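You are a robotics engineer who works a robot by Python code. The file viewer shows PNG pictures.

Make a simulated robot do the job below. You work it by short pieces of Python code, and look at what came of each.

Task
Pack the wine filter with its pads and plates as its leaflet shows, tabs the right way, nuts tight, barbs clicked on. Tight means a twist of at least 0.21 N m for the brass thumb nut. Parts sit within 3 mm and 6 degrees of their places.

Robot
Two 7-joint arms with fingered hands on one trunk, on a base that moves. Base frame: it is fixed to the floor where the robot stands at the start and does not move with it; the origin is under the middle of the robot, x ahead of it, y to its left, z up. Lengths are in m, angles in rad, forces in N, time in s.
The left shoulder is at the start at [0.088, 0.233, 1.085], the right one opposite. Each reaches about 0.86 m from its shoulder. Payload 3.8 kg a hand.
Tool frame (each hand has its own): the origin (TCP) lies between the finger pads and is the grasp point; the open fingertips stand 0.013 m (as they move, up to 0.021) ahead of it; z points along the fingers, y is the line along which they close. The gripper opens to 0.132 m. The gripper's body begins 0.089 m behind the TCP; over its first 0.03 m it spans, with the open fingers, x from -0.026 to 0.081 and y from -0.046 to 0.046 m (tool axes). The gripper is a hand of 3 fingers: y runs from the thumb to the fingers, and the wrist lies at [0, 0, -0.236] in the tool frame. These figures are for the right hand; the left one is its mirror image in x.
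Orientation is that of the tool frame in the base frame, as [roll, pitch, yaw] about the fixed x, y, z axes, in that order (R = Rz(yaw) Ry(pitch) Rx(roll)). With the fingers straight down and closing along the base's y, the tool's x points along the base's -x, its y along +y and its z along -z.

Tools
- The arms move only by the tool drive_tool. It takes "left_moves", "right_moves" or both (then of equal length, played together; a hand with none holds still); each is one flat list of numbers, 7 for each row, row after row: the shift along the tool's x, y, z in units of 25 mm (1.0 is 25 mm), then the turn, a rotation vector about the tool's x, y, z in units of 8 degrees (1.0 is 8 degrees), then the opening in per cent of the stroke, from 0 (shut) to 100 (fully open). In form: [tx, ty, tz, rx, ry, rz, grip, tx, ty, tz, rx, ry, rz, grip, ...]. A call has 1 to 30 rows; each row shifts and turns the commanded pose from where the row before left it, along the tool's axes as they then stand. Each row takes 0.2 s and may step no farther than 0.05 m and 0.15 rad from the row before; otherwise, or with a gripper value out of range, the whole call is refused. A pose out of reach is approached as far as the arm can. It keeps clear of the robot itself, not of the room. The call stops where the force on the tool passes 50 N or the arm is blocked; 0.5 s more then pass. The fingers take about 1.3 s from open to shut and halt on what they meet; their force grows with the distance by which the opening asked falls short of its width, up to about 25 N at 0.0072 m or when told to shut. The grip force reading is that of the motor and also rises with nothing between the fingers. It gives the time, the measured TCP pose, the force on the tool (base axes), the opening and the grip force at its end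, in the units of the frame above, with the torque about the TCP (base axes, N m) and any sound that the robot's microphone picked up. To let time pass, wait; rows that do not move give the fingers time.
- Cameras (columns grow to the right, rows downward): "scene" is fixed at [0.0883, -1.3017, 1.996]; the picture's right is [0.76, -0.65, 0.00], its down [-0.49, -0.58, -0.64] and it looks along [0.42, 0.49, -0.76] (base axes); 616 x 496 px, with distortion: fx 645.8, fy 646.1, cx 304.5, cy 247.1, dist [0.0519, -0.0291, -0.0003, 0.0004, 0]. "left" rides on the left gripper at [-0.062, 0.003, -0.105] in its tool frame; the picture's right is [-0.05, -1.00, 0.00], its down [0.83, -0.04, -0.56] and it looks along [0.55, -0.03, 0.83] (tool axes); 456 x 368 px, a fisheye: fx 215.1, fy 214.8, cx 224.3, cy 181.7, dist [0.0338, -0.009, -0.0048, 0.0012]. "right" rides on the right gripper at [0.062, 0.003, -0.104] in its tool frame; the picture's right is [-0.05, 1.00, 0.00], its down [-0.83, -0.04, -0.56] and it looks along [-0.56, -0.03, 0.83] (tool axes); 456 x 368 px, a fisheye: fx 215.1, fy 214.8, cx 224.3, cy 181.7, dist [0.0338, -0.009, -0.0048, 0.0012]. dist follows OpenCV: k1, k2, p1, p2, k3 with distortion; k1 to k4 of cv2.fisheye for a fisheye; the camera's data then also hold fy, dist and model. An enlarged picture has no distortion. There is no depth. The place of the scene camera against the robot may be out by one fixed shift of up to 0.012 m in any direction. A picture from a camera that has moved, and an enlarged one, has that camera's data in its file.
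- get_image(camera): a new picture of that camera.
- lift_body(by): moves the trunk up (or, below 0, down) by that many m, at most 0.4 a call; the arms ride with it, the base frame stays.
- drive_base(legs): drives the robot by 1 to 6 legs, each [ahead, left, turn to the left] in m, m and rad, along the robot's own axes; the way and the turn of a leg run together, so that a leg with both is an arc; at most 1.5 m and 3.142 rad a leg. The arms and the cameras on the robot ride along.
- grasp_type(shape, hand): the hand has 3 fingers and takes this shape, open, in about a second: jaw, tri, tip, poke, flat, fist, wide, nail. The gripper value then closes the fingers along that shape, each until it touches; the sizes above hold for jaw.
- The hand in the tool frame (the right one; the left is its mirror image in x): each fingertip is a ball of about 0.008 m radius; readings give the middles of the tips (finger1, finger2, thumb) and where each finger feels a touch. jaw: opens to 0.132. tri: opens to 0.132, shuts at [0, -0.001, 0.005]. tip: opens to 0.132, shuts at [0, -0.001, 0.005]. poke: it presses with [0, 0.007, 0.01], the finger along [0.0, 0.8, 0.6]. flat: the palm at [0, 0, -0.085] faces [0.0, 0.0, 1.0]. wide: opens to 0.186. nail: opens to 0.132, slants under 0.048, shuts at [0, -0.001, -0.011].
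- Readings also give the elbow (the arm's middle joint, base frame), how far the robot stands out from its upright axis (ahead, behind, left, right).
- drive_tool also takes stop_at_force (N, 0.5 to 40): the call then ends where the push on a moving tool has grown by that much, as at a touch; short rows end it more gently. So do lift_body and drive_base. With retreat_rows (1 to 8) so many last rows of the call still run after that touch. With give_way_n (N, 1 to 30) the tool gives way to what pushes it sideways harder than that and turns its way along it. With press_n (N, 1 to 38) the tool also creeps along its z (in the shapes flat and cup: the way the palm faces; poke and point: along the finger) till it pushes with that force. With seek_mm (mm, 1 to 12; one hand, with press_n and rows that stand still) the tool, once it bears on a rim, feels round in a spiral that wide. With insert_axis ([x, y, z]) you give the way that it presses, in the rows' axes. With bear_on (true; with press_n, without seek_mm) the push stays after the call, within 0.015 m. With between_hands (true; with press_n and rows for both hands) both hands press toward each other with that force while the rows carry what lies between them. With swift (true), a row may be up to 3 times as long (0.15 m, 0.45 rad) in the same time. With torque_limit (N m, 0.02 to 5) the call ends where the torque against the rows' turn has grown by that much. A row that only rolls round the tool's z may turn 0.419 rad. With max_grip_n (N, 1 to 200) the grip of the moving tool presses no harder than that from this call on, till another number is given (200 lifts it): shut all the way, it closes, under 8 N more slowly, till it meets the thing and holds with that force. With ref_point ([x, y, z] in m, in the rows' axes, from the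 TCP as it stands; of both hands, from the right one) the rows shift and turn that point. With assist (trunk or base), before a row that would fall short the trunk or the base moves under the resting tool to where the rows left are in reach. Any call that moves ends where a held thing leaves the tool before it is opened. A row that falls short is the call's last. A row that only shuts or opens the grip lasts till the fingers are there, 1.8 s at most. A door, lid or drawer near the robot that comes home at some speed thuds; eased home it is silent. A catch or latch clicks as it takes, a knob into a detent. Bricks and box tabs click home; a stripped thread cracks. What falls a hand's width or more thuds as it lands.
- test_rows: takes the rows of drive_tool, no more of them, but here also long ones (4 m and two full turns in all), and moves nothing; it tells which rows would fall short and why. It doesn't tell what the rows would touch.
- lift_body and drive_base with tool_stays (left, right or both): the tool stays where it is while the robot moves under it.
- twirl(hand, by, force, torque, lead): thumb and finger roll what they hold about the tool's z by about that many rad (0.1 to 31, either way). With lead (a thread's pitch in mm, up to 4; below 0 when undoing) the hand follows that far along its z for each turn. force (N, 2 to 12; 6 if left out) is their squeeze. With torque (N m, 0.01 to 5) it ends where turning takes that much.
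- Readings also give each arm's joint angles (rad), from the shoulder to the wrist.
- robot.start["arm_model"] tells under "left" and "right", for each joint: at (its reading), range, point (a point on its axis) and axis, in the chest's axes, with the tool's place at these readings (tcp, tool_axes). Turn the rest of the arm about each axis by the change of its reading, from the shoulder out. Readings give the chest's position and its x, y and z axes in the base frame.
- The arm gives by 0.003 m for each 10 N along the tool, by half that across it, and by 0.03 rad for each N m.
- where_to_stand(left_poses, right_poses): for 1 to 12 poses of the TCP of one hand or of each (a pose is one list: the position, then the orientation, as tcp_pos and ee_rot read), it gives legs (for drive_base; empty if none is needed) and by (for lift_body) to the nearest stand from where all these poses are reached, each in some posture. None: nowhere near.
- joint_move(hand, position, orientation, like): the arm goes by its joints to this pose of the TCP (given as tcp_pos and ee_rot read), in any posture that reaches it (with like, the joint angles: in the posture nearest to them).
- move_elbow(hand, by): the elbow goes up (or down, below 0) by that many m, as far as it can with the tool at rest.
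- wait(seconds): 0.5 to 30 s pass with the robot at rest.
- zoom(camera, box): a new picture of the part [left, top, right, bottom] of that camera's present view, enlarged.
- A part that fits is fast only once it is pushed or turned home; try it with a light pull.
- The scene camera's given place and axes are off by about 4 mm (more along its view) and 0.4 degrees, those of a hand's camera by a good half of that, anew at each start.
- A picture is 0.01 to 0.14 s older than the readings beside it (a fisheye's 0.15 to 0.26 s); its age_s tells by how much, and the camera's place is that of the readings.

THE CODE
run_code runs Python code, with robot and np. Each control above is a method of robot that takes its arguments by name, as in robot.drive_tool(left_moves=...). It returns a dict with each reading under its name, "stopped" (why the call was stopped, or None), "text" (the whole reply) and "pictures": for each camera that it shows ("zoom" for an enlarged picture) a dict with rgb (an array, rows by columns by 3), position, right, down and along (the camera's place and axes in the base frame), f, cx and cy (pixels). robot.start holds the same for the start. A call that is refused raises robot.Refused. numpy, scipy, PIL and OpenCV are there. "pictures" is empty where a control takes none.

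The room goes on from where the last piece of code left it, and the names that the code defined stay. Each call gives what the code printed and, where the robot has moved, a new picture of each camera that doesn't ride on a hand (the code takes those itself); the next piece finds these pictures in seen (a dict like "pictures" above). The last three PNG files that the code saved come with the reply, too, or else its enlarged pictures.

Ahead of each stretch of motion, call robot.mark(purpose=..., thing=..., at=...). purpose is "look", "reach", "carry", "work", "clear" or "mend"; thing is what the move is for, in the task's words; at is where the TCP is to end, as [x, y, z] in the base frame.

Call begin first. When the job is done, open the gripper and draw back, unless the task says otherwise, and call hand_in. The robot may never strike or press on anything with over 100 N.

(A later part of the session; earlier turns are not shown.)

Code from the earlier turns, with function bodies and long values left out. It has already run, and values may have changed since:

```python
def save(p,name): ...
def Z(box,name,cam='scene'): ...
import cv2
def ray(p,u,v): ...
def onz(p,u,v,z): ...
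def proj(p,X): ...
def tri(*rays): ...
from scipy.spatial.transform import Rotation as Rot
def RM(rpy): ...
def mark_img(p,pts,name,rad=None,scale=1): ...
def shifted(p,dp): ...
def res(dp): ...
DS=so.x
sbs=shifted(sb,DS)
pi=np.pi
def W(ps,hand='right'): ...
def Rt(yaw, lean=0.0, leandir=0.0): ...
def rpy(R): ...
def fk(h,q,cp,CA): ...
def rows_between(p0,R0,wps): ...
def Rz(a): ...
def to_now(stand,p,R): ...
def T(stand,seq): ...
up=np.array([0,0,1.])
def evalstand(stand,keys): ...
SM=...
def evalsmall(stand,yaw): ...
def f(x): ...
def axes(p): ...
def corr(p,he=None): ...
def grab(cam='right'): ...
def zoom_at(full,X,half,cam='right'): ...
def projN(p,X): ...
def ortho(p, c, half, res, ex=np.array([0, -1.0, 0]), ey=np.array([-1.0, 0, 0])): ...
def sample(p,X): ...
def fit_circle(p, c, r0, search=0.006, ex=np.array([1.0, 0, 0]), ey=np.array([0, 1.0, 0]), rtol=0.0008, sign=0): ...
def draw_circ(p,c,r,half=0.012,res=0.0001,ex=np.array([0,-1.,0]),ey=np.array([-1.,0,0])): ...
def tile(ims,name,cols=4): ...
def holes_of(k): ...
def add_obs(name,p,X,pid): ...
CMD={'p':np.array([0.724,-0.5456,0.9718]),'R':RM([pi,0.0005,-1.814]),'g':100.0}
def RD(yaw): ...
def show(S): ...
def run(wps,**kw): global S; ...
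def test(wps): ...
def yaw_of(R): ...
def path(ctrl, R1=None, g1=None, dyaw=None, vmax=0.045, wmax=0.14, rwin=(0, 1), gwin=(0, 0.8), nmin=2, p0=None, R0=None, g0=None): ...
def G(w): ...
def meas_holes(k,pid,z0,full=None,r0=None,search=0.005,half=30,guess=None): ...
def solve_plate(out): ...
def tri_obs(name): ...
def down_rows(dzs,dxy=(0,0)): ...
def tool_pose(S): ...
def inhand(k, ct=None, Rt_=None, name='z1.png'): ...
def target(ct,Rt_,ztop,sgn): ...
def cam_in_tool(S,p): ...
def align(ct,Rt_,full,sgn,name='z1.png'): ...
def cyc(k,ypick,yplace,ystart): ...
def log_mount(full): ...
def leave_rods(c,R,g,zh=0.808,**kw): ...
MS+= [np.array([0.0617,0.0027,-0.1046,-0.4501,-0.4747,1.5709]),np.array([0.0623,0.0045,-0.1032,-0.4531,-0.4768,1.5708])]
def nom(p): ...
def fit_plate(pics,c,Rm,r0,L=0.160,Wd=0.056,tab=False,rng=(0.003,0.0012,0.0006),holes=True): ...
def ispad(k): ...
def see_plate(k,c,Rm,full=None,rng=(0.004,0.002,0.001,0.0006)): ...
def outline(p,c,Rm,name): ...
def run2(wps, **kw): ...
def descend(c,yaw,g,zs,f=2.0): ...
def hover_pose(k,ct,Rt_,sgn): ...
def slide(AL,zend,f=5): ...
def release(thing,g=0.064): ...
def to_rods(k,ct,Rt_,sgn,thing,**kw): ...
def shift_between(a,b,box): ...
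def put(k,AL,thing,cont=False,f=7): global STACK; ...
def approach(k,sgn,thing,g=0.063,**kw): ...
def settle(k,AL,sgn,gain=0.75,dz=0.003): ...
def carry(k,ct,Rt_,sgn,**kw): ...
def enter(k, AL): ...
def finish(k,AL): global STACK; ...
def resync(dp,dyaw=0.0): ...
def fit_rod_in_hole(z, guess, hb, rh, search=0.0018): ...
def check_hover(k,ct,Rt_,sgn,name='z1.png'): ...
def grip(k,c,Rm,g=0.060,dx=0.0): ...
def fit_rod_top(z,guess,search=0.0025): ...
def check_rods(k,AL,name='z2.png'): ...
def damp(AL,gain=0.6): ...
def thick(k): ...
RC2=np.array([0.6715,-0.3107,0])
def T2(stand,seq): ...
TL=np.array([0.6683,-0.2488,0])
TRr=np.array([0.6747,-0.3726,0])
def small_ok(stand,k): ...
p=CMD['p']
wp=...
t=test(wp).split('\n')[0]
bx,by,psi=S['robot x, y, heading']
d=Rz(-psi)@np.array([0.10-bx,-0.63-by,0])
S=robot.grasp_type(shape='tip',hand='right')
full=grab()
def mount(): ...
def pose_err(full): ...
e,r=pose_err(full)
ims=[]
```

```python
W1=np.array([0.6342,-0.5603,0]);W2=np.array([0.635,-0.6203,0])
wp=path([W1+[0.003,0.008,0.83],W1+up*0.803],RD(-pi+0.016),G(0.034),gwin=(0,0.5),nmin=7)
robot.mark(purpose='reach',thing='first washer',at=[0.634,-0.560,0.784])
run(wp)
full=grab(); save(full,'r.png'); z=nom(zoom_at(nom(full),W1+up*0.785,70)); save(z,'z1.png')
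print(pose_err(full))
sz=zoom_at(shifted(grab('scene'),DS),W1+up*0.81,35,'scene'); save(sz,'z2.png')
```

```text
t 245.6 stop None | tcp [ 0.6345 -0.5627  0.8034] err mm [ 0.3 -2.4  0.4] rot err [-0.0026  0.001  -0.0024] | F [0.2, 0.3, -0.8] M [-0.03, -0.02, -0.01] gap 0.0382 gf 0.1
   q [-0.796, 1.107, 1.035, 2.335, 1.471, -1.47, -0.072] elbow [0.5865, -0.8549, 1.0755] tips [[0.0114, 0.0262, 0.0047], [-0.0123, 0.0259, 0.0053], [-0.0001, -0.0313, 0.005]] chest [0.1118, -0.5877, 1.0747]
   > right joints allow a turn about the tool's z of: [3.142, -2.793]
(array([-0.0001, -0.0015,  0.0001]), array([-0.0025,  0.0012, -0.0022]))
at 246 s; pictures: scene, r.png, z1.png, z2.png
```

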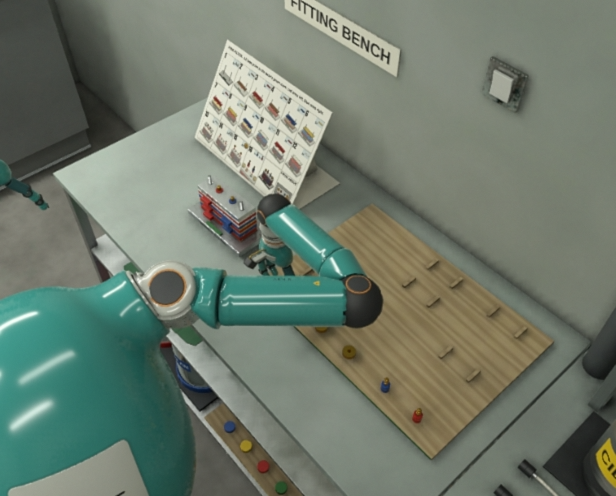

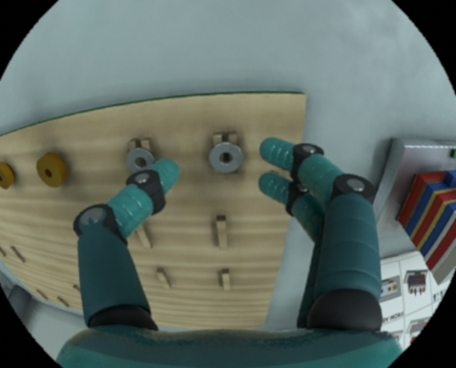

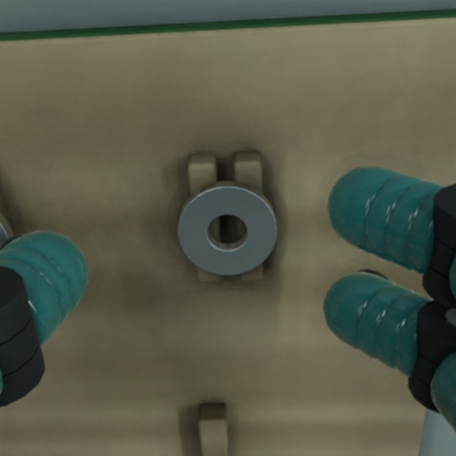

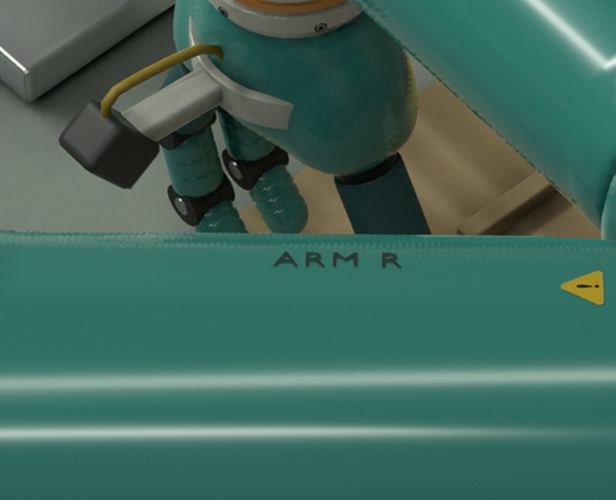

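```python
def see_ring(X,r_out,r_in,full=None,search=0.004,half=40,name='z1.png',scale=True,true_r=None):
    # a flat ring: centre and height from its apparent size
    full=nom(grab() if full is None else full); z=nom(zoom_at(full,X,half)); o=np.array(z['position'])
    ci,ri,e1,g1=fit_circle(z,X,r_in,search,rtol=0.0006)
    co,ro,e2,g2=fit_circle(z,ci,r_out,0.0008,rtol=0.0007)
    tile([draw_circ(z,ci,ri,r_out+0.006,0.0001),draw_circ(z,co,ro,r_out+0.006,0.0001)],name)
    k=(true_r or r_out)/ro; cs=o+(ci-o)*k
    print('bore',ci,round(ri*1000,2),round(g1,2),'rim',co,round(ro*1000,2),round(g2,2),'| by size',cs,'| in tool mm: at given height',np.round(CMD['R'].T@(ci-CMD['p'])*1000,2),'by size',np.round(CMD['R'].T@(cs-CMD['p'])*1000,2))
    return ci,cs,z
ci,cs,z=see_ring(W1+up*0.7795,0.011,0.0045,full,true_r=0.01094)
```

```text
bore [ 0.636  -0.5603  0.7795] 4.48 1.0 rim [ 0.6361 -0.5603  0.7795] 11.1 1.0 | by size [ 0.6351 -0.5602  0.7813] | in tool mm: at given height [-1.85  0.01 23.5 ] by size [-0.9   0.05 21.67]
at 246 s; pictures: z1.png
```

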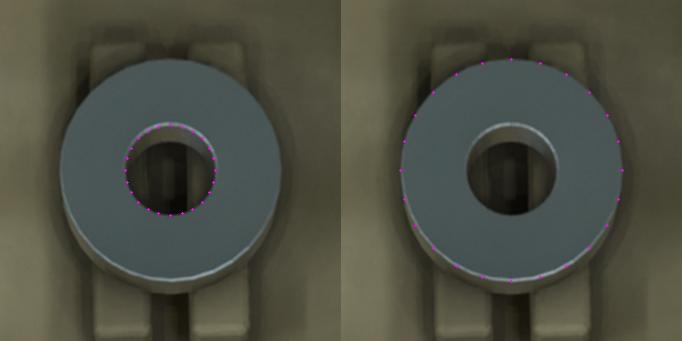

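```python
cw=np.array([0.6353,-0.5616,0])
descend(cw,-pi+0.016,G(0.034),[0.796,0.790,0.7865,0.785,0.784,0.783,0.782,0.781,0.780],f=2.2)
full=grab(); z=nom(zoom_at(nom(full),W1+up*0.78,60)); save(z,'z2.png')
assert S['stopped'] and S['right_tcp_pos'][2]<0.7862
ci,cs,z=see_ring(np.array([0.6353,-0.5603,0.780]),0.011,0.0045,full,true_r=0.011)
```

```text
t 247.8 stop stopped in row 8 (right hand): the force on the tool changed by as much as was asked; the commanded pose now lies on the row's line, as far along as the tool got | tcp [ 0.6355 -0.5628  0.7833] err mm [0. 0. 0.] rot err [0. 0. 0.] | F [0.5, 0.6, 0.7] M [0.02, 0.01, -0.06] gap 0.0336 gf 0.0
   q [-0.78, 1.108, 0.96, 2.316, 1.422, -1.428, -0.08] elbow [0.589, -0.8532, 1.0667] tips [[0.0122, 0.0243, 0.005], [-0.0126, 0.0252, 0.0055], [0.0002, -0.026, 0.0043]] chest [0.1118, -0.5877, 1.0747]
   > right_touch: [[0.0112, 0.0236, 0.0145], -, -]
   > right joints allow a turn about the tool's z of: [3.142, -2.967]
   > stopped in row 8 (right hand): the force on the tool changed by as much as was asked; the commanded pose now lies on the row's line, as far along as the tool got
bore [ 0.6339 -0.5608  0.78  ] 4.44 0.94 rim [ 0.6339 -0.5608  0.78  ] 10.97 1.0 | by size [ 0.6341 -0.5608  0.7797] | in tool mm: at given height [1.38 0.78 3.3 ] by size [1.23 0.78 3.56]
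at 248 s; pictures: scene, z2.png, z1.png
```

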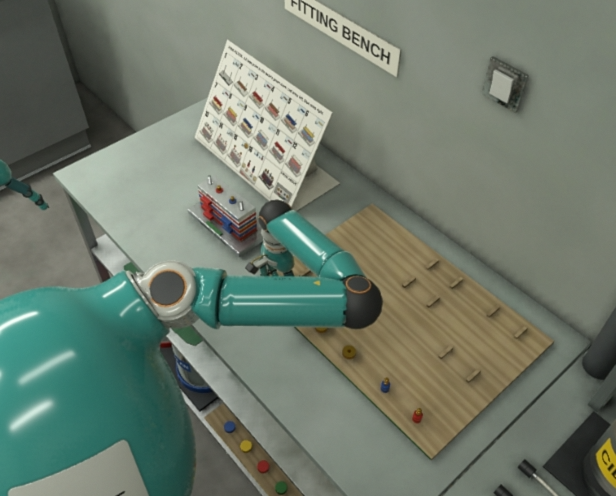

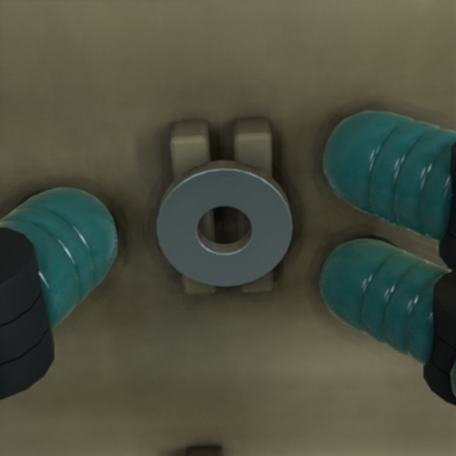

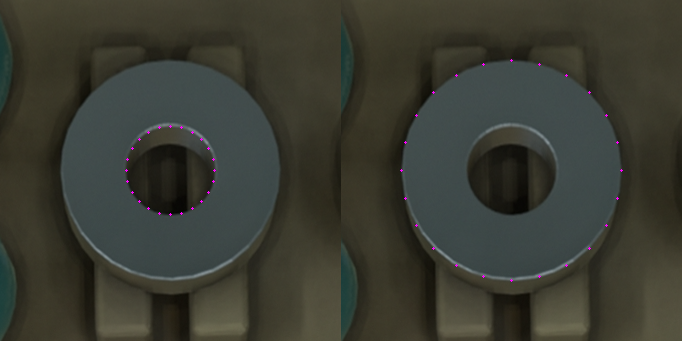

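```python
run([(CMD['p'],CMD['R'],0.0)],max_grip_n=6)
full=grab(); z=nom(zoom_at(nom(full),W1+up*0.78,60)); save(z,'z2.png')
ci,cs,z=see_ring(CMD['p']+CMD['R']@np.array([0.0005,0.002,0.0034]),0.011,0.0045,full,true_r=0.011)
```

```text
t 249.1 stop None | tcp [ 0.6355 -0.5623  0.7831] err mm [ 0.2 -0.7 -0.2] rot err [-0.0006  0.001  -0.0014] | F [-0.1, 1.0, 0.4] M [0.04, -0.01, 0.0] gap 0.0151 gf 5.4
   q [-0.78, 1.108, 0.958, 2.316, 1.422, -1.426, -0.079] elbow [0.589, -0.8532, 1.0667] tips [[0.0118, 0.015, 0.0053], [-0.0122, 0.0152, 0.0044], [0.0004, -0.0161, 0.0039]] chest [0.1119, -0.5875, 1.0746]
   > right_mean force: [-0.01, 0.81, 0.54]
   > right_touch: [[0.0084, 0.0113, 0.006], [-0.0082, 0.0101, 0.0057], [-0.0013, -0.0083, 0.0049]]
   > right joints allow a turn about the tool's z of: [3.142, -2.967]
bore [ 0.6346 -0.5606  0.7799] 4.45 0.87 rim [ 0.6345 -0.5605  0.7799] 10.98 0.8 | by size [ 0.6347 -0.5606  0.7797] | in tool mm: at given height [0.72 1.04 3.4 ] by size [0.62 1.03 3.57]
at 249 s; pictures: scene, z2.png, z1.png
```

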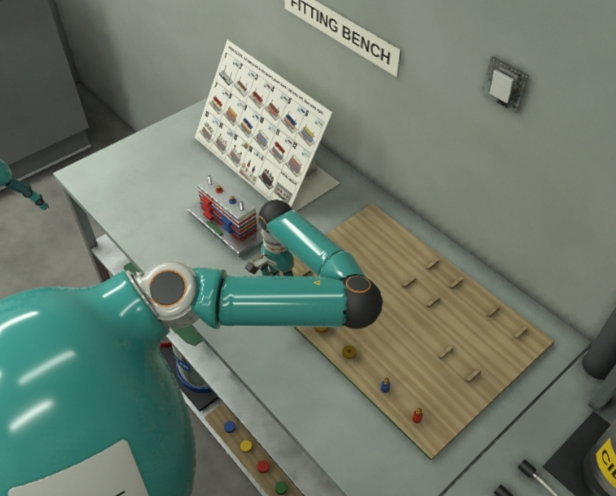

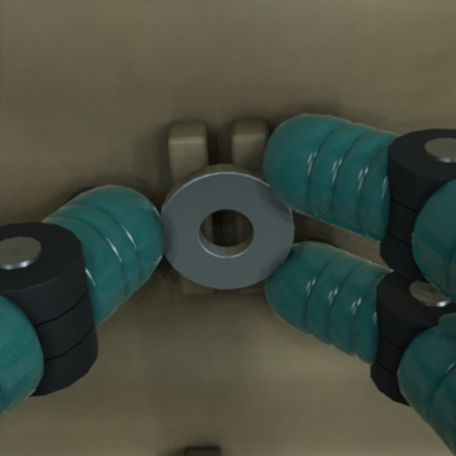

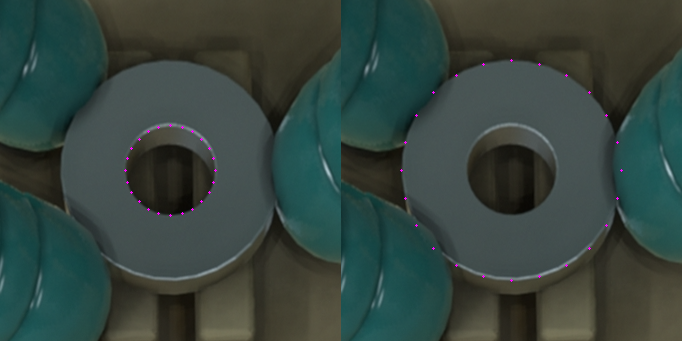

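```python
cw_t=np.array([0.0006,0.0010,0.0035])
YP=pi/2+0.053
RODT={'L':np.array([0.6683,-0.2488,0.8937]),'R':np.array([0.6747,-0.3726,0.8937])}
def small_carry(X,ct,h,yaw=YP,gap=0.004,**kw):
    # ct: middle of the held part's top in the tool frame; h: its height
    R=RD(yaw); tpc=np.array(X)+up*(gap+h)-R@ct; p=CMD['p']; zt=max(tpc[2]+0.016,0.922)
    wp=path([p+up*0.07,np.array([0.655,max(p[1]+0.07,-0.50),zt]),np.array([tpc[0],tpc[1]-0.02,zt]),tpc+up*0.009],R,rwin=(0.12,0.85),**kw)
    return wp+[(tpc+up*dz,R,wp[-1][2]) for dz in (0.004,0.0)]
wp=small_carry(RODT['L'],cw_t,0.003)
t=test(wp).split('\n')[0]; print(len(wp),t); assert 'every' in t; print(np.array([np.r_[w[0],yaw_of(w[1])] for w in wp]))
robot.mark(purpose='carry',thing='first washer',at=[0.668,-0.249,0.882])
run(wp)
full=grab(); print(pose_err(full)); save(full,'r.png')
z=nom(zoom_at(nom(full),CMD['p']+CMD['R']@np.array([0.008,0,0.01]),40)); save(z,'z1.png')
sz=zoom_at(shifted(grab('scene'),DS),RODT['L'],18,'scene'); save(sz,'z2.png')
```

```text
19 every row is in reach
[[ 0.6353 -0.5616  0.7939 -3.1256]
 [ 0.6357 -0.5603  0.8149 -3.1256]
 [ 0.6375 -0.5538  0.8404  3.1046]
 [ 0.6404 -0.5435  0.8645  2.9659]
 [ 0.6446 -0.5286  0.8857  2.8272]
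 [ 0.6492 -0.5075  0.9007  2.6886]
 [ 0.6529 -0.4834  0.9107  2.5499]
 [ 0.6556 -0.4578  0.9165  2.4112]
 [ 0.6578 -0.4317  0.9198  2.2725]
 [ 0.6597 -0.4055  0.9214  2.1338]
 [ 0.6612 -0.3791  0.922   1.9951]
 [ 0.6627 -0.3528  0.9218  1.8564]
 [ 0.6641 -0.3264  0.9214  1.7178]
 [ 0.6654 -0.3001  0.9204  1.6238]
 [ 0.6666 -0.2738  0.9185  1.6238]
 [ 0.6673 -0.2568  0.916   1.6238]
 [ 0.6673 -0.2495  0.9132  1.6238]
 [ 0.6673 -0.2495  0.9082  1.6238]
 [ 0.6673 -0.2495  0.9042  1.6238]]
t 253.2 stop None | tcp [ 0.6675 -0.2495  0.9038] err mm [ 0.2 -0.  -0.4] rot err [-0.0048 -0.0039  0.0032] | F [0.0, -0.1, 0.2] M [0.01, 0.0, -0.04] gap 0.015 gf 6.0
   q [-0.883, 2.171, 1.253, 1.433, 1.913, -1.426, 1.527] elbow [0.6436, -0.5468, 1.1707] tips [[0.0117, 0.014, 0.0049], [-0.0123, 0.0137, 0.0052], [0.0004, -0.0161, 0.0039]] chest [0.111, -0.5872, 1.0736]
   > right_touch: [[0.0074, 0.0099, 0.0056], [-0.0073, 0.0097, 0.0052], [-0.0014, -0.0092, 0.0042]]
   > right joints allow a turn about the tool's z of: [1.396, -4.538]
(array([-0.    , -0.0005, -0.0004]), array([-0.0044, -0.0028,  0.0035]))
at 253 s; pictures: scene, r.png, z1.png, z2.png
```

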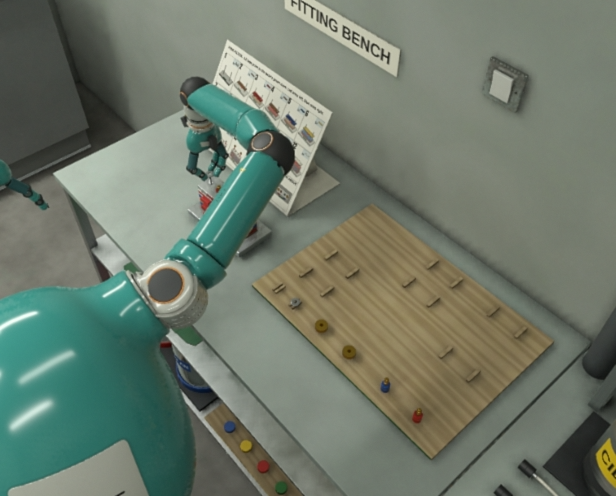

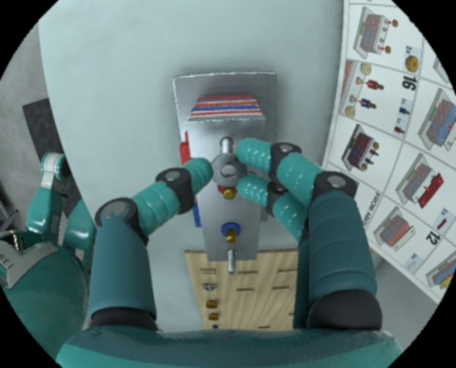

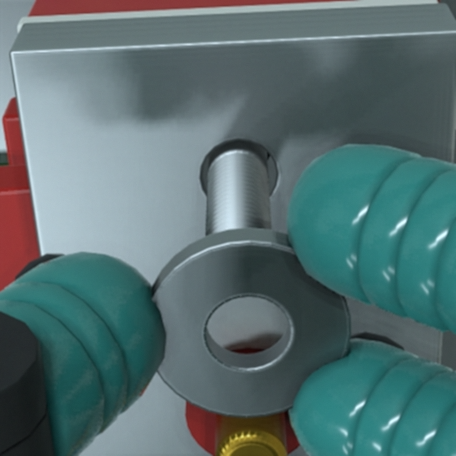

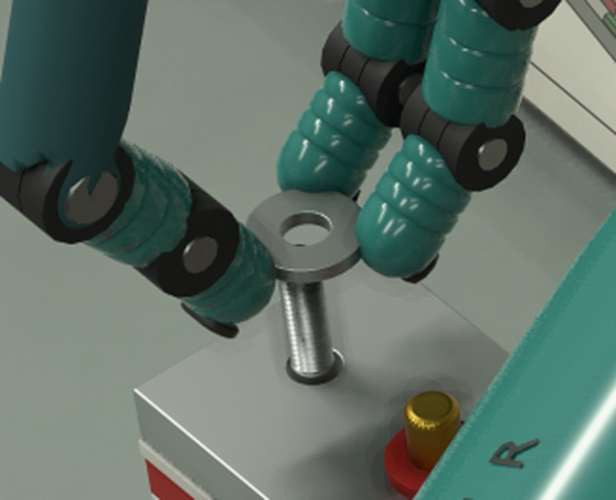

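```python
def shank_offset(p,X,z0,z1,r=0.004,span=0.0035):
    # sideways place of the rod's middle line (square to the line of sight), relative to the vertical through X
    o=np.array(p['position']); d=(X-o)*[1,1,0]; d/=np.linalg.norm(d); s=np.array([-d[1],d[0],0])
    zs=np.linspace(z0,z1,20); ss=np.arange(-r-span-0.001,r+span+0.001,0.00003)
    P=np.array([X[0],X[1],0])+zs[:,None,None]*up+ss[None,:,None]*s
    V=sample(p,P).mean(0)[None]; V=cv2.GaussianBlur(V,(31,1),sigmaX=4)[0]; g=np.linalg.norm(np.gradient(V,axis=0),axis=1)
    k=int(round(r/0.00003)); gm=cv2.dilate(g[None].astype('float32'),np.ones((1,7)))[0]; sc_=np.sqrt(gm[:-2*k]*gm[2*k:]); i=sc_.argmax()
    il=i-4+g[max(i-4,0):i+5].argmax(); ir=i+2*k-4+g[i+2*k-4:i+2*k+5].argmax()
    return (ss[il]+ss[ir])/2,s,(ss[ir]-ss[il])/2
def side_view(p,X,z0,z1,half=0.016,res=0.0001,marks=()):
    o=np.array(p['position']); d=(X-o)*[1,1,0]; d/=np.linalg.norm(d); s=np.array([-d[1],d[0],0])
    c=np.array([X[0],X[1],(z0+z1)/2]); im=np.ascontiguousarray(ortho(p,c,(half,(z1-z0)/2),res,-s,-up)); m=(im.shape[1]-1)/2
    for t,col in [(-0.004,(255,0,255)),(0.004,(255,0,255))]+list(marks):
        for v in range(0,im.shape[0],8): cv2.circle(im,(int(round(m-t/res)),v),0,col,-1)
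    return im
ci,cs,zh=see_ring(CMD['p']+CMD['R']@cw_t,0.011,0.0045,full,true_r=0.011,name='z3.png')
o1,s1,w1_=shank_offset(z,ci,0.869,0.876); print('hand',o1,s1,w1_)
cs_,r_,e_,g_=fit_circle(sz,ci,0.0045,0.006,rtol=0.0006); print(cs_,r_,g_)
o2,s2,w2_=shank_offset(sz,cs_,0.872,0.882); print('scene',o2,s2,w2_)
print(np.linalg.solve(np.array([s1[:2],s2[:2]]),[o1,o2]))
tile([side_view(z,ci,0.858,0.915),side_view(sz,cs_,0.858,0.915),draw_circ(sz,cs_,r_,0.016)],'z1.png')
ch,rh,eh,gh=fit_circle(z,[ci[0],ci[1],0.8655],0.0052,0.004,rtol=0.0006); print('plate hole',ch,rh,gh); tile([draw_circ(z,ch,rh,0.012,0.00006)],'z2.png')
```

```text
bore [ 0.6689 -0.25    0.9007] 4.64 0.82 rim [ 0.6685 -0.2499  0.9007] 10.78 0.68 | by size [ 0.669  -0.2514  0.8985] | in tool mm: at given height [-0.67  1.53  3.5 ] by size [-1.99  1.51  5.68]
hand -0.00084999999999987 [0.9991 0.0427 0.    ] 0.00411000000000007
[ 0.6696 -0.2502  0.9007] 0.004519797672884245 0.6
scene 0.004010000000000213 [-0.8752  0.4838  0.    ] 0.003870000000000066
[-0.0011  0.0063]
plate hole [ 0.6682 -0.2471  0.8655] 0.005089442549638215 0.8333333333333334
at 253 s; pictures: z3.png, z1.png, z2.png
```

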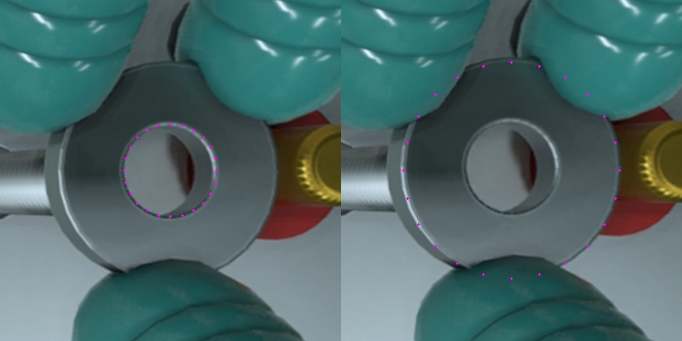

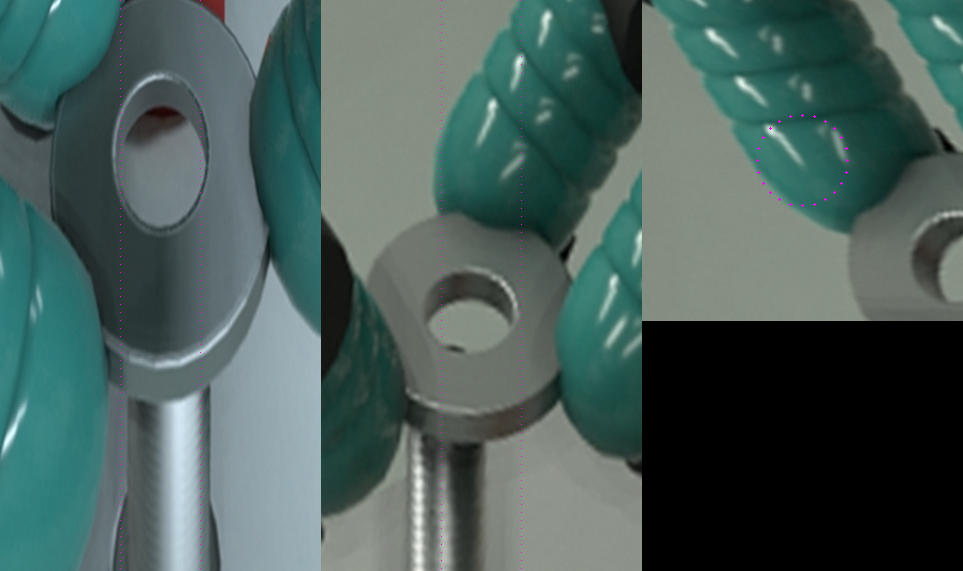

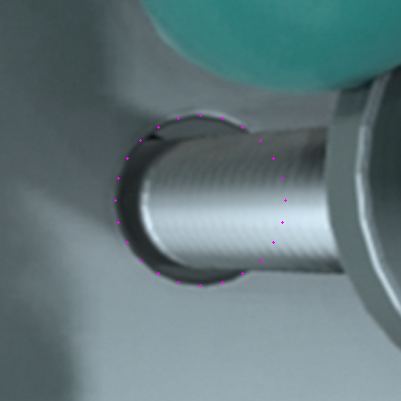

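```python
RTS={'L':onz(sbs,198,56,0.8937),'R':onz(sbs,366,192,0.8937)}   # rod tops as the scene camera sees them
def look_small(X,rod,half=40,zr=(0.858,0.915)):
    full=grab(); print('pose err',pose_err(full))
    z=nom(zoom_at(nom(full),np.array(X)-up*0.012,half)); sz=zoom_at(shifted(grab('scene'),DS),RTS[rod],14,'scene')
    tile([side_view(z,np.array(X),*zr,half=0.02),side_view(sz,RTS[rod],*zr,half=0.02),np.ascontiguousarray(ortho(z,np.array(X),(0.02,0.0285),0.0001))],'z1.png')
    return full,z,sz
run(path([CMD['p']+[-0.0009,0.0034,-0.0015]]))
cw_t=np.array([-0.001,0.0015,0.004])
X=CMD['p']+CMD['R']@cw_t; print(X)
full,z,sz=look_small(X,'L')
```

```text
t 253.9 stop None | tcp [ 0.6669 -0.2475  0.9027] err mm [ 0.5 -1.4 -0. ] rot err [-0.0028 -0.0038  0.0032] | F [0.0, -0.5, -0.8] M [0.02, -0.02, 0.0] gap 0.015 gf 5.0
   q [-0.885, 2.182, 1.251, 1.426, 1.916, -1.421, 1.529] elbow [0.6415, -0.5437, 1.1727] tips [[0.0117, 0.014, 0.0049], [-0.0123, 0.0137, 0.0052], [0.0004, -0.0161, 0.0039]] chest [0.111, -0.5872, 1.0736]
   > right_touch: [[0.0076, 0.0098, 0.0047], [-0.0069, 0.0103, 0.0049], [-0.0008, -0.0089, 0.0036]]
   > right joints allow a turn about the tool's z of: [1.396, -4.538]
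[ 0.668  -0.247   0.8987]
pose err (array([ 0.0005, -0.001 ,  0.    ]), array([-0.0033, -0.0022,  0.003 ]))
at 254 s; pictures: scene, z1.png
```

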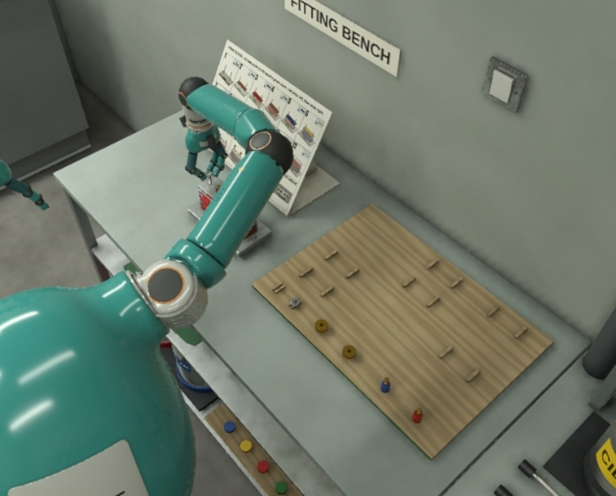

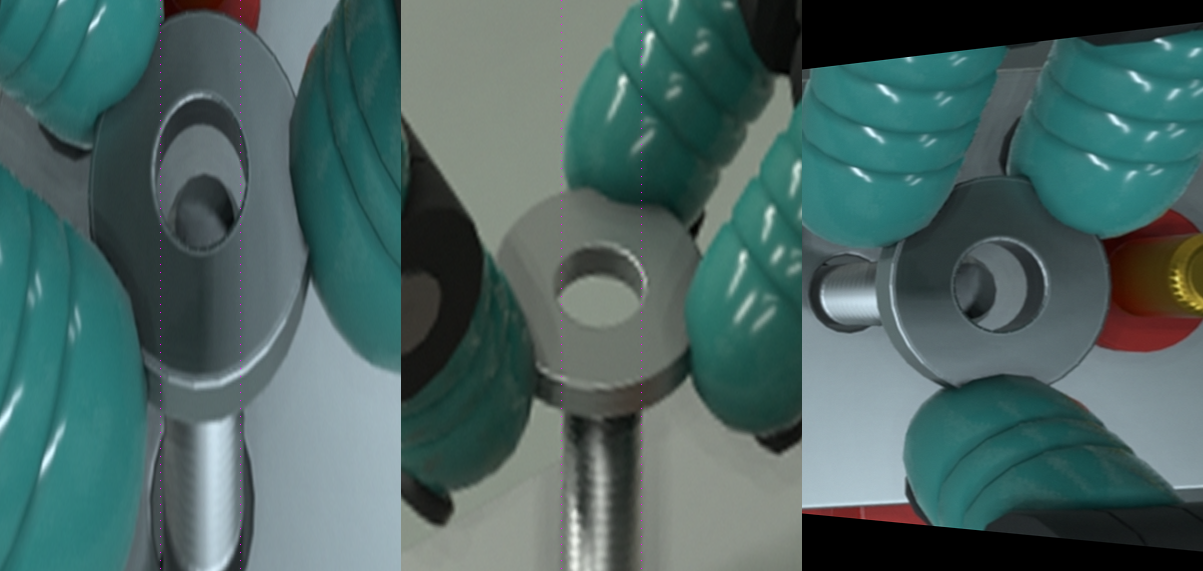

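```python
def look_small(X,rod,half=40,zr=(0.858,0.915)):
    full=grab(); print('pose err',pose_err(full))
    z=nom(zoom_at(nom(full),np.array(X)-up*0.012,half)); sz=shifted(zoom_at(shifted(grab('scene'),DS),RTS[rod],14,'scene'),DS)
    tile([side_view(z,np.array(X),*zr,half=0.02),side_view(sz,RTS[rod],*zr,half=0.02),np.ascontiguousarray(ortho(z,np.array(X),(0.02,(zr[1]-zr[0])/2),0.0001))],'z1.png')
    return full,z,sz
run2(down_rows([0.001]*9+[0.002,0.003,0.003,0.002,0.0012],(-0.0003,-0.0006)),stop_at_force=2.2)
X=CMD['p']+CMD['R']@cw_t
full,z,sz=look_small(X,'L',zr=(0.85,0.905))
```

```text
t 257.0 stop None | tcp [ 0.6669 -0.248   0.8813] err mm [ 0.8 -1.3 -1.2] rot err [-0.0028 -0.0038  0.0032] | F [-1.1, 0.3, -0.4] M [0.0, 0.0, 0.02] gap 0.015 gf 6.4
   q [-0.915, 2.187, 1.225, 1.438, 1.916, -1.363, 1.529] elbow [0.6428, -0.5405, 1.1706] tips [[0.0117, 0.014, 0.0049], [-0.0123, 0.0137, 0.0052], [0.0004, -0.0161, 0.0039]] chest [0.111, -0.5873, 1.0736]
   > right_touch: [[0.0071, 0.0106, 0.0051], [-0.0075, 0.0101, 0.0049], [-0.0016, -0.0087, 0.0036]]
   > right joints allow a turn about the tool's z of: [1.396, -4.538]
pose err (array([ 0.0004, -0.0005, -0.0012]), array([-0.0025, -0.0027,  0.0027]))
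at 257 s; pictures: scene, z1.png
```

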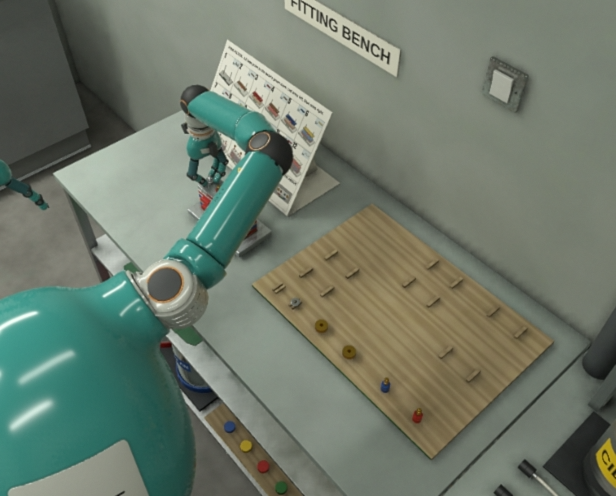

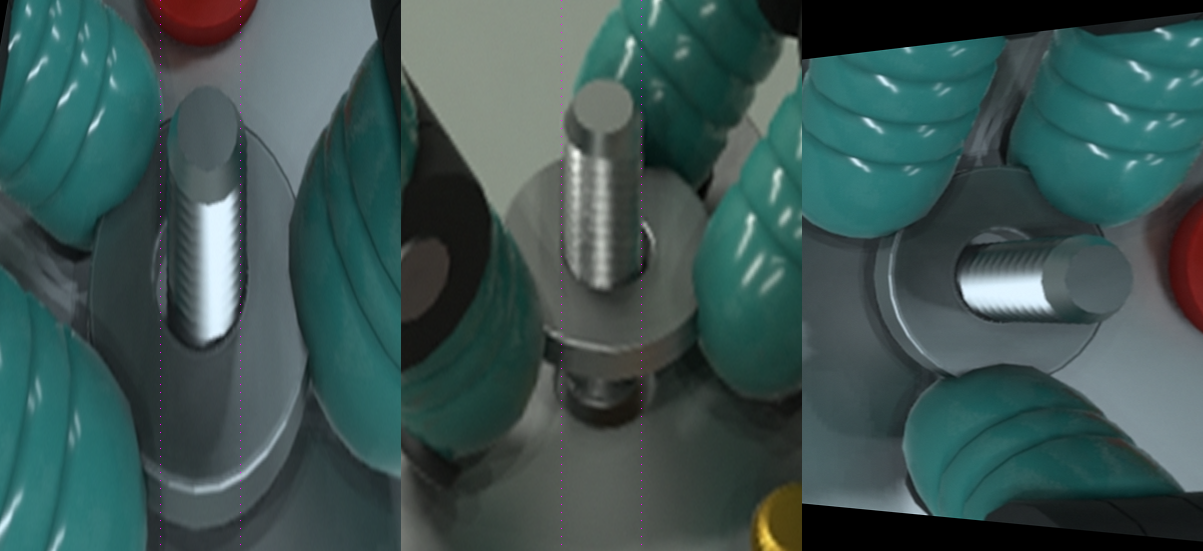

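```python
def leave_small(c,yaw,g,zh=0.803,zt=0.925):
    p=CMD['p']; c=np.array([c[0],c[1],0.0])
    return path([np.array([p[0],p[1],zt+0.012]),[0.665,min(p[1]-0.09,-0.44),zt],c+[0.004,0.03,zh+0.055],c+up*(zh+0.025),c+up*zh],RD(yaw),G(g),rwin=(0.15,0.85),gwin=(0.1,0.5))
release('first washer',0.034)
wp=leave_small(W2+[0,-0.0013,0],-pi+0.016,0.034); t=test(wp).split('\n')[0]; assert 'every' in t
print(np.array([np.r_[w[0],yaw_of(w[1])] for w in wp])[:9])
robot.mark(purpose='reach',thing='second washer',at=[0.635,-0.621,0.784])
run(wp)
full=grab(); print(pose_err(full))
ci,cs,z=see_ring(W2+up*0.780,0.011,0.0045,full,true_r=0.011)
sb2=Z([195,165,275,245],'z2.png')
```

```text
t 258.2 stop None | tcp [ 0.667  -0.2479  0.8815] err mm [ 0.9 -1.2 -1. ] rot err [-0.0028 -0.0038  0.0032] | F [0.0, 0.2, -1.1] M [0.02, 0.02, 0.0] gap 0.0337 gf 0.0
   q [-0.915, 2.187, 1.225, 1.438, 1.916, -1.363, 1.529] elbow [0.6428, -0.5405, 1.1706] tips [[0.0125, 0.024, 0.0059], [-0.0119, 0.0246, 0.0051], [0.0002, -0.0262, 0.0042]] chest [0.111, -0.5873, 1.0736]
   > right_mean force: [0.28, 0.0, 0.2]
   > right joints allow a turn about the tool's z of: [1.396, -4.538]
[[ 0.6661 -0.2467  0.8937  1.6238]
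 [ 0.6661 -0.2567  0.9127  1.6238]
 [ 0.6659 -0.2813  0.9255  1.6238]
 [ 0.6658 -0.3086  0.9306  1.7293]
 [ 0.6656 -0.3365  0.9314  1.865 ]
 [ 0.6652 -0.3643  0.9292  2.0006]
 [ 0.6643 -0.392   0.9257  2.1363]
 [ 0.6628 -0.4195  0.9209  2.272 ]
 [ 0.6607 -0.4466  0.9148  2.4077]]
t 262.2 stop None | tcp [ 0.6361 -0.6221  0.8027] err mm [ 1.1 -0.5 -0.3] rot err [-0.0037  0.0039  0.0016] | F [0.4, -0.2, -0.1] M [0.0, 0.03, 0.04] gap 0.0338 gf 0.0
   q [-0.77, 0.846, 1.096, 2.361, 1.433, -1.602, -0.283] elbow [0.5301, -0.9012, 1.0367] tips [[0.0122, 0.0248, 0.006], [-0.0119, 0.0246, 0.0051], [0.0002, -0.0262, 0.0042]] chest [0.1109, -0.5873, 1.0731]
   > right joints allow a turn about the tool's z of: [3.316, -2.618]
(array([ 0.0007, -0.0009, -0.0004]), array([-0.0041,  0.0041,  0.0013]))
bore [ 0.635 -0.62   0.78 ] 4.42 0.79 rim [ 0.635 -0.62   0.78 ] 10.88 0.97 | by size [ 0.6358 -0.62    0.7786] | in tool mm: at given height [-0.06  1.58 23.  ] by size [-0.79  1.57 24.44]
at 262 s; pictures: scene, z1.png, z2.png
```

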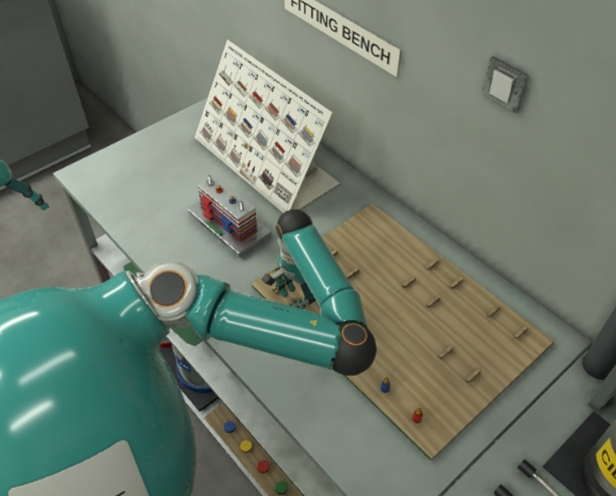

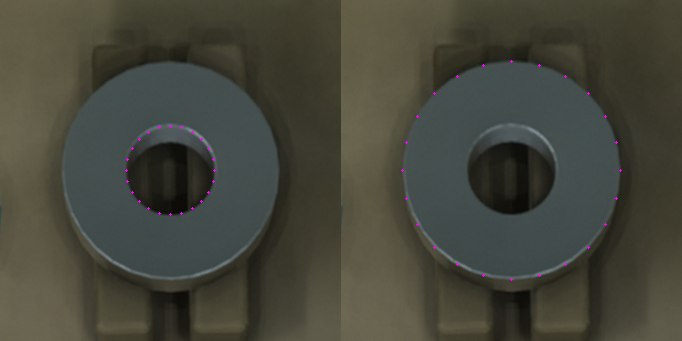

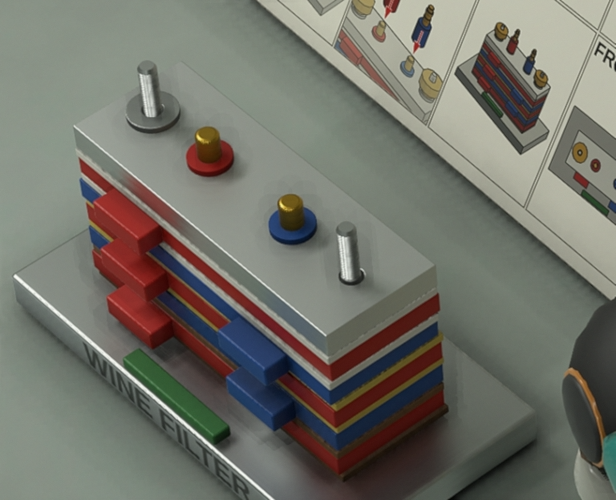

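```python
sref=shifted(sb2,DS)
descend([0.6352,-0.6212],-pi+0.016,G(0.034),[0.796,0.790,0.7865,0.785,0.784,0.783,0.782,0.781,0.780],f=2.2)
assert S['stopped'] and S['right_tcp_pos'][2]<0.7862
run([(CMD['p'],CMD['R'],0.0)],max_grip_n=6)
full=grab(); z=nom(zoom_at(nom(full),W2+up*0.78,60)); save(z,'z2.png')
ci,cs,z=see_ring(CMD['p']+CMD['R']@np.array([0.0005,0.002,0.0034]),0.011,0.0045,full,true_r=0.011,name='z3.png')
assert 0.012<S['right_finger_gap']<0.018
RODT={'L':np.array([0.668,-0.2482,0.893]),'R':np.array([0.6745,-0.372,0.893])}
cw_t=np.array([0.0,0.0015,0.0036])
wp=small_carry(RODT['R'],cw_t,0.003,gap=0.0035)
t=test(wp).split('\n')[0]; assert 'every' in t
robot.mark(purpose='carry',thing='second washer',at=[0.673,-0.372,0.882])
run(wp)
X=CMD['p']+CMD['R']@cw_t
full,z,sz=look_small(X,'R')
```

```text
t 264.5 stop stopped in row 9 (right hand): the force on the tool changed by as much as was asked; the commanded pose now lies on the row's line, as far along as the tool got | tcp [ 0.6371 -0.6204  0.7832] err mm [0. 0. 0.] rot err [0. 0. 0.] | F [0.4, 0.8, 0.1] M [0.06, 0.01, -0.02] gap 0.0343 gf 0.0
   q [-0.75, 0.841, 1.023, 2.351, 1.375, -1.567, -0.284] elbow [0.5317, -0.8981, 1.0265] tips [[0.0117, 0.0249, 0.0045], [-0.0119, 0.0246, 0.0051], [0.0002, -0.0262, 0.0042]] chest [0.1108, -0.5873, 1.0731]
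   > right_touch: [[0.0105, 0.0247, 0.0152], -, -]
   > right joints allow a turn about the tool's z of: [3.316, -2.618]
   > stopped in row 9 (right hand): the force on the tool changed by as much as was asked; the commanded pose now lies on the row's line, as far along as the tool got
t 265.8 stop None | tcp [ 0.6372 -0.6206  0.7833] err mm [2.  0.6 0.1] rot err [-0.0037  0.0039  0.0016] | F [-0.7, 2.2, -0.4] M [0.04, 0.01, -0.02] gap 0.0158 gf 5.6
   q [-0.752, 0.841, 1.025, 2.351, 1.377, -1.567, -0.284] elbow [0.5317, -0.8981, 1.0265] tips [[0.0118, 0.0148, 0.0053], [-0.0116, 0.0159, 0.0051], [0.0006, -0.0174, 0.0029]] chest [0.1109, -0.5872, 1.0731]
   > right_mean force: [0.07, 0.75, 0.44]
   > right_touch: [[0.0085, 0.0099, 0.0062], [-0.0077, 0.0103, 0.0055], [0.0002, -0.0093, 0.0038]]
   > right joints allow a turn about the tool's z of: [3.316, -2.618]
bore [ 0.6351 -0.62    0.7798] 4.54 0.98 rim [ 0.635  -0.6199  0.7798] 10.96 0.74 | by size [ 0.6354 -0.62    0.7794] | in tool mm: at given height [0.03 1.25 3.4 ] by size [-0.19  1.24  3.78]
t 269.9 stop None | tcp [ 0.6721 -0.3734  0.9023] err mm [-0.9 -1.3 -0.8] rot err [-0.0007 -0.0046  0.0032] | F [-0.8, -0.3, 0.4] M [-0.03, 0.04, -0.02] gap 0.0149 gf 5.2
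   q [-0.719, 1.759, 1.192, 1.847, 1.785, -1.522, 1.58] elbow [0.663, -0.6698, 1.147] tips [[0.0119, 0.0137, 0.0048], [-0.0116, 0.0159, 0.0051], [0.0008, -0.016, 0.0044]] chest [0.1109, -0.5873, 1.0731]
   > right_touch: [[0.0059, 0.0096, 0.0048], [-0.0072, 0.0106, 0.0054], [-0.0008, -0.0095, 0.0036]]
   > right joints allow a turn about the tool's z of: [1.396, -4.538]
pose err (array([-0.0017, -0.0015, -0.0002]), array([-0.0011, -0.0046,  0.0033]))
at 270 s; pictures: scene, z2.png, z3.png, z1.png
```

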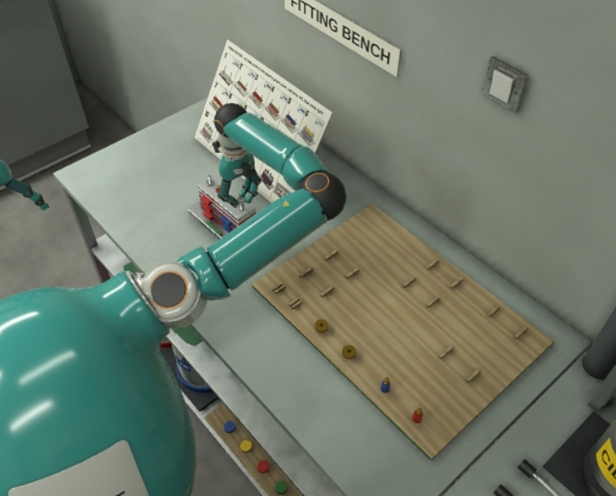

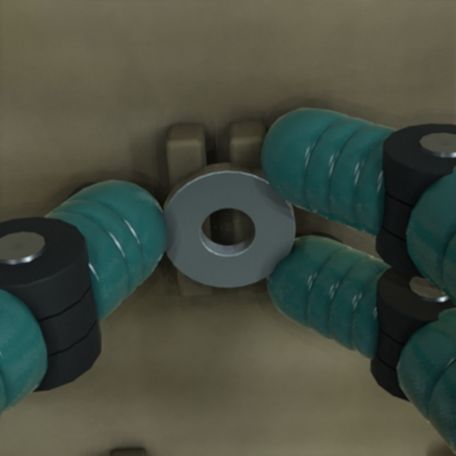

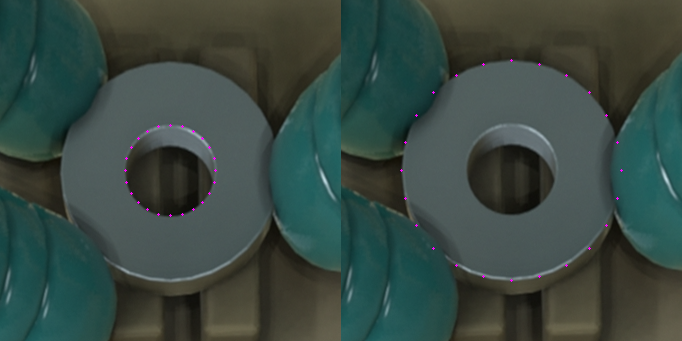

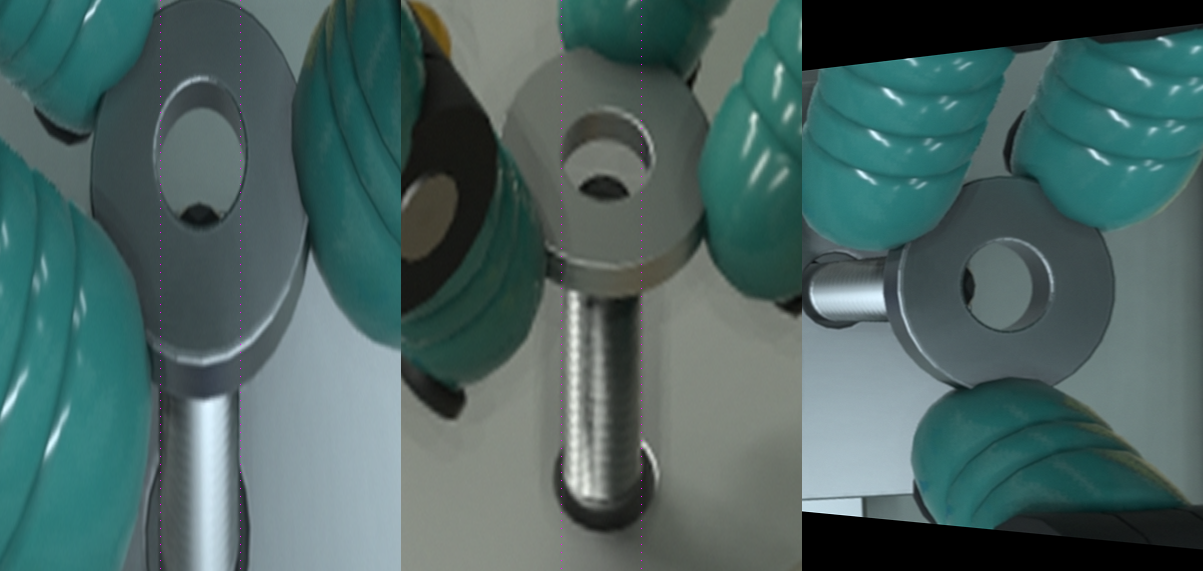

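```python
run(path([CMD['p']+[0.0002,0.0017,-0.002]]))
X=CMD['p']+CMD['R']@cw_t
full,z,sz=look_small(X,'R')
```

```text
t 270.6 stop None | tcp [ 0.6712 -0.3707  0.9006] err mm [-2.  -0.3 -0.5] rot err [-0.004   0.0004  0.0032] | F [-0.4, -0.1, -0.5] M [0.0, 0.01, 0.0] gap 0.0149 gf 5.1
   q [-0.721, 1.772, 1.183, 1.834, 1.794, -1.517, 1.576] elbow [0.6653, -0.6716, 1.1495] tips [[0.0119, 0.0137, 0.0048], [-0.0116, 0.0159, 0.0051], [0.0008, -0.016, 0.0044]] chest [0.1109, -0.5873, 1.0731]
   > right_touch: [[0.0068, 0.0096, 0.0052], [-0.0073, 0.0102, 0.0054], [-0.0014, -0.0092, 0.0045]]
   > right joints allow a turn about the tool's z of: [1.396, -4.538]
pose err (array([-0.0008, -0.0004, -0.0004]), array([-0.0053, -0.0003,  0.0024]))
at 271 s; pictures: scene, z1.png
```

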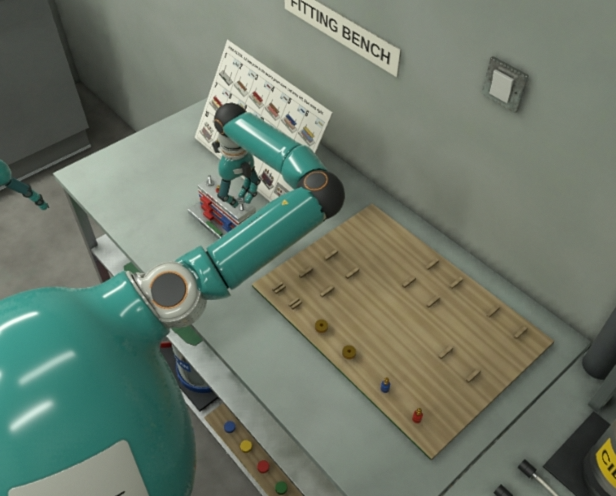

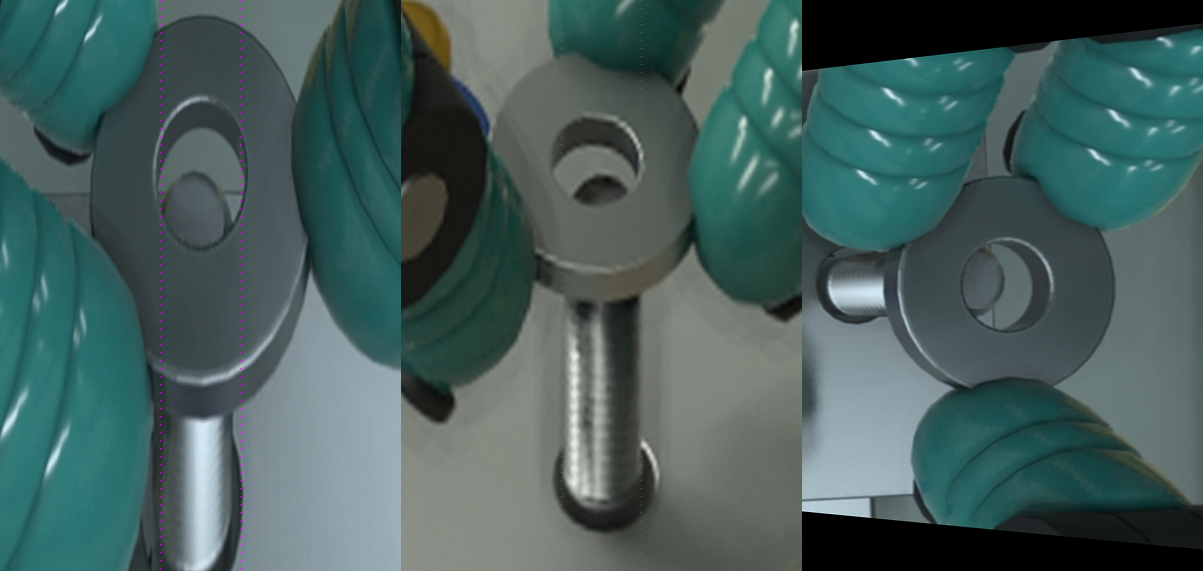

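```python
run2(down_rows([0.0008]+[0.001]*7+[0.002,0.003,0.003,0.002,0.001],(0.0006,0.0)),stop_at_force=2.2)
X=CMD['p']+CMD['R']@cw_t
full,z,sz=look_small(X,'R',zr=(0.85,0.905))
```

```text
t 273.5 stop None | tcp [ 0.6744 -0.371   0.8818] err mm [ 0.6 -0.6 -0.5] rot err [-0.0069 -0.002   0.0032] | F [0.2, -0.2, 0.2] M [0.02, 0.0, -0.01] gap 0.0148 gf 5.0
   q [-0.737, 1.777, 1.138, 1.84, 1.782, -1.456, 1.573] elbow [0.6598, -0.6658, 1.148] tips [[0.0119, 0.0137, 0.0048], [-0.0122, 0.0144, 0.0051], [0.0008, -0.016, 0.0044]] chest [0.1109, -0.5873, 1.0731]
   > right_touch: [[0.0059, 0.0102, 0.0052], [-0.0069, 0.0114, 0.0046], [-0.0007, -0.0086, 0.0035]]
   > right joints allow a turn about the tool's z of: [1.396, -4.538]
pose err (array([-0.0003, -0.0012, -0.0003]), array([-0.0066, -0.001 ,  0.0028]))
at 274 s; pictures: scene, z1.png
```

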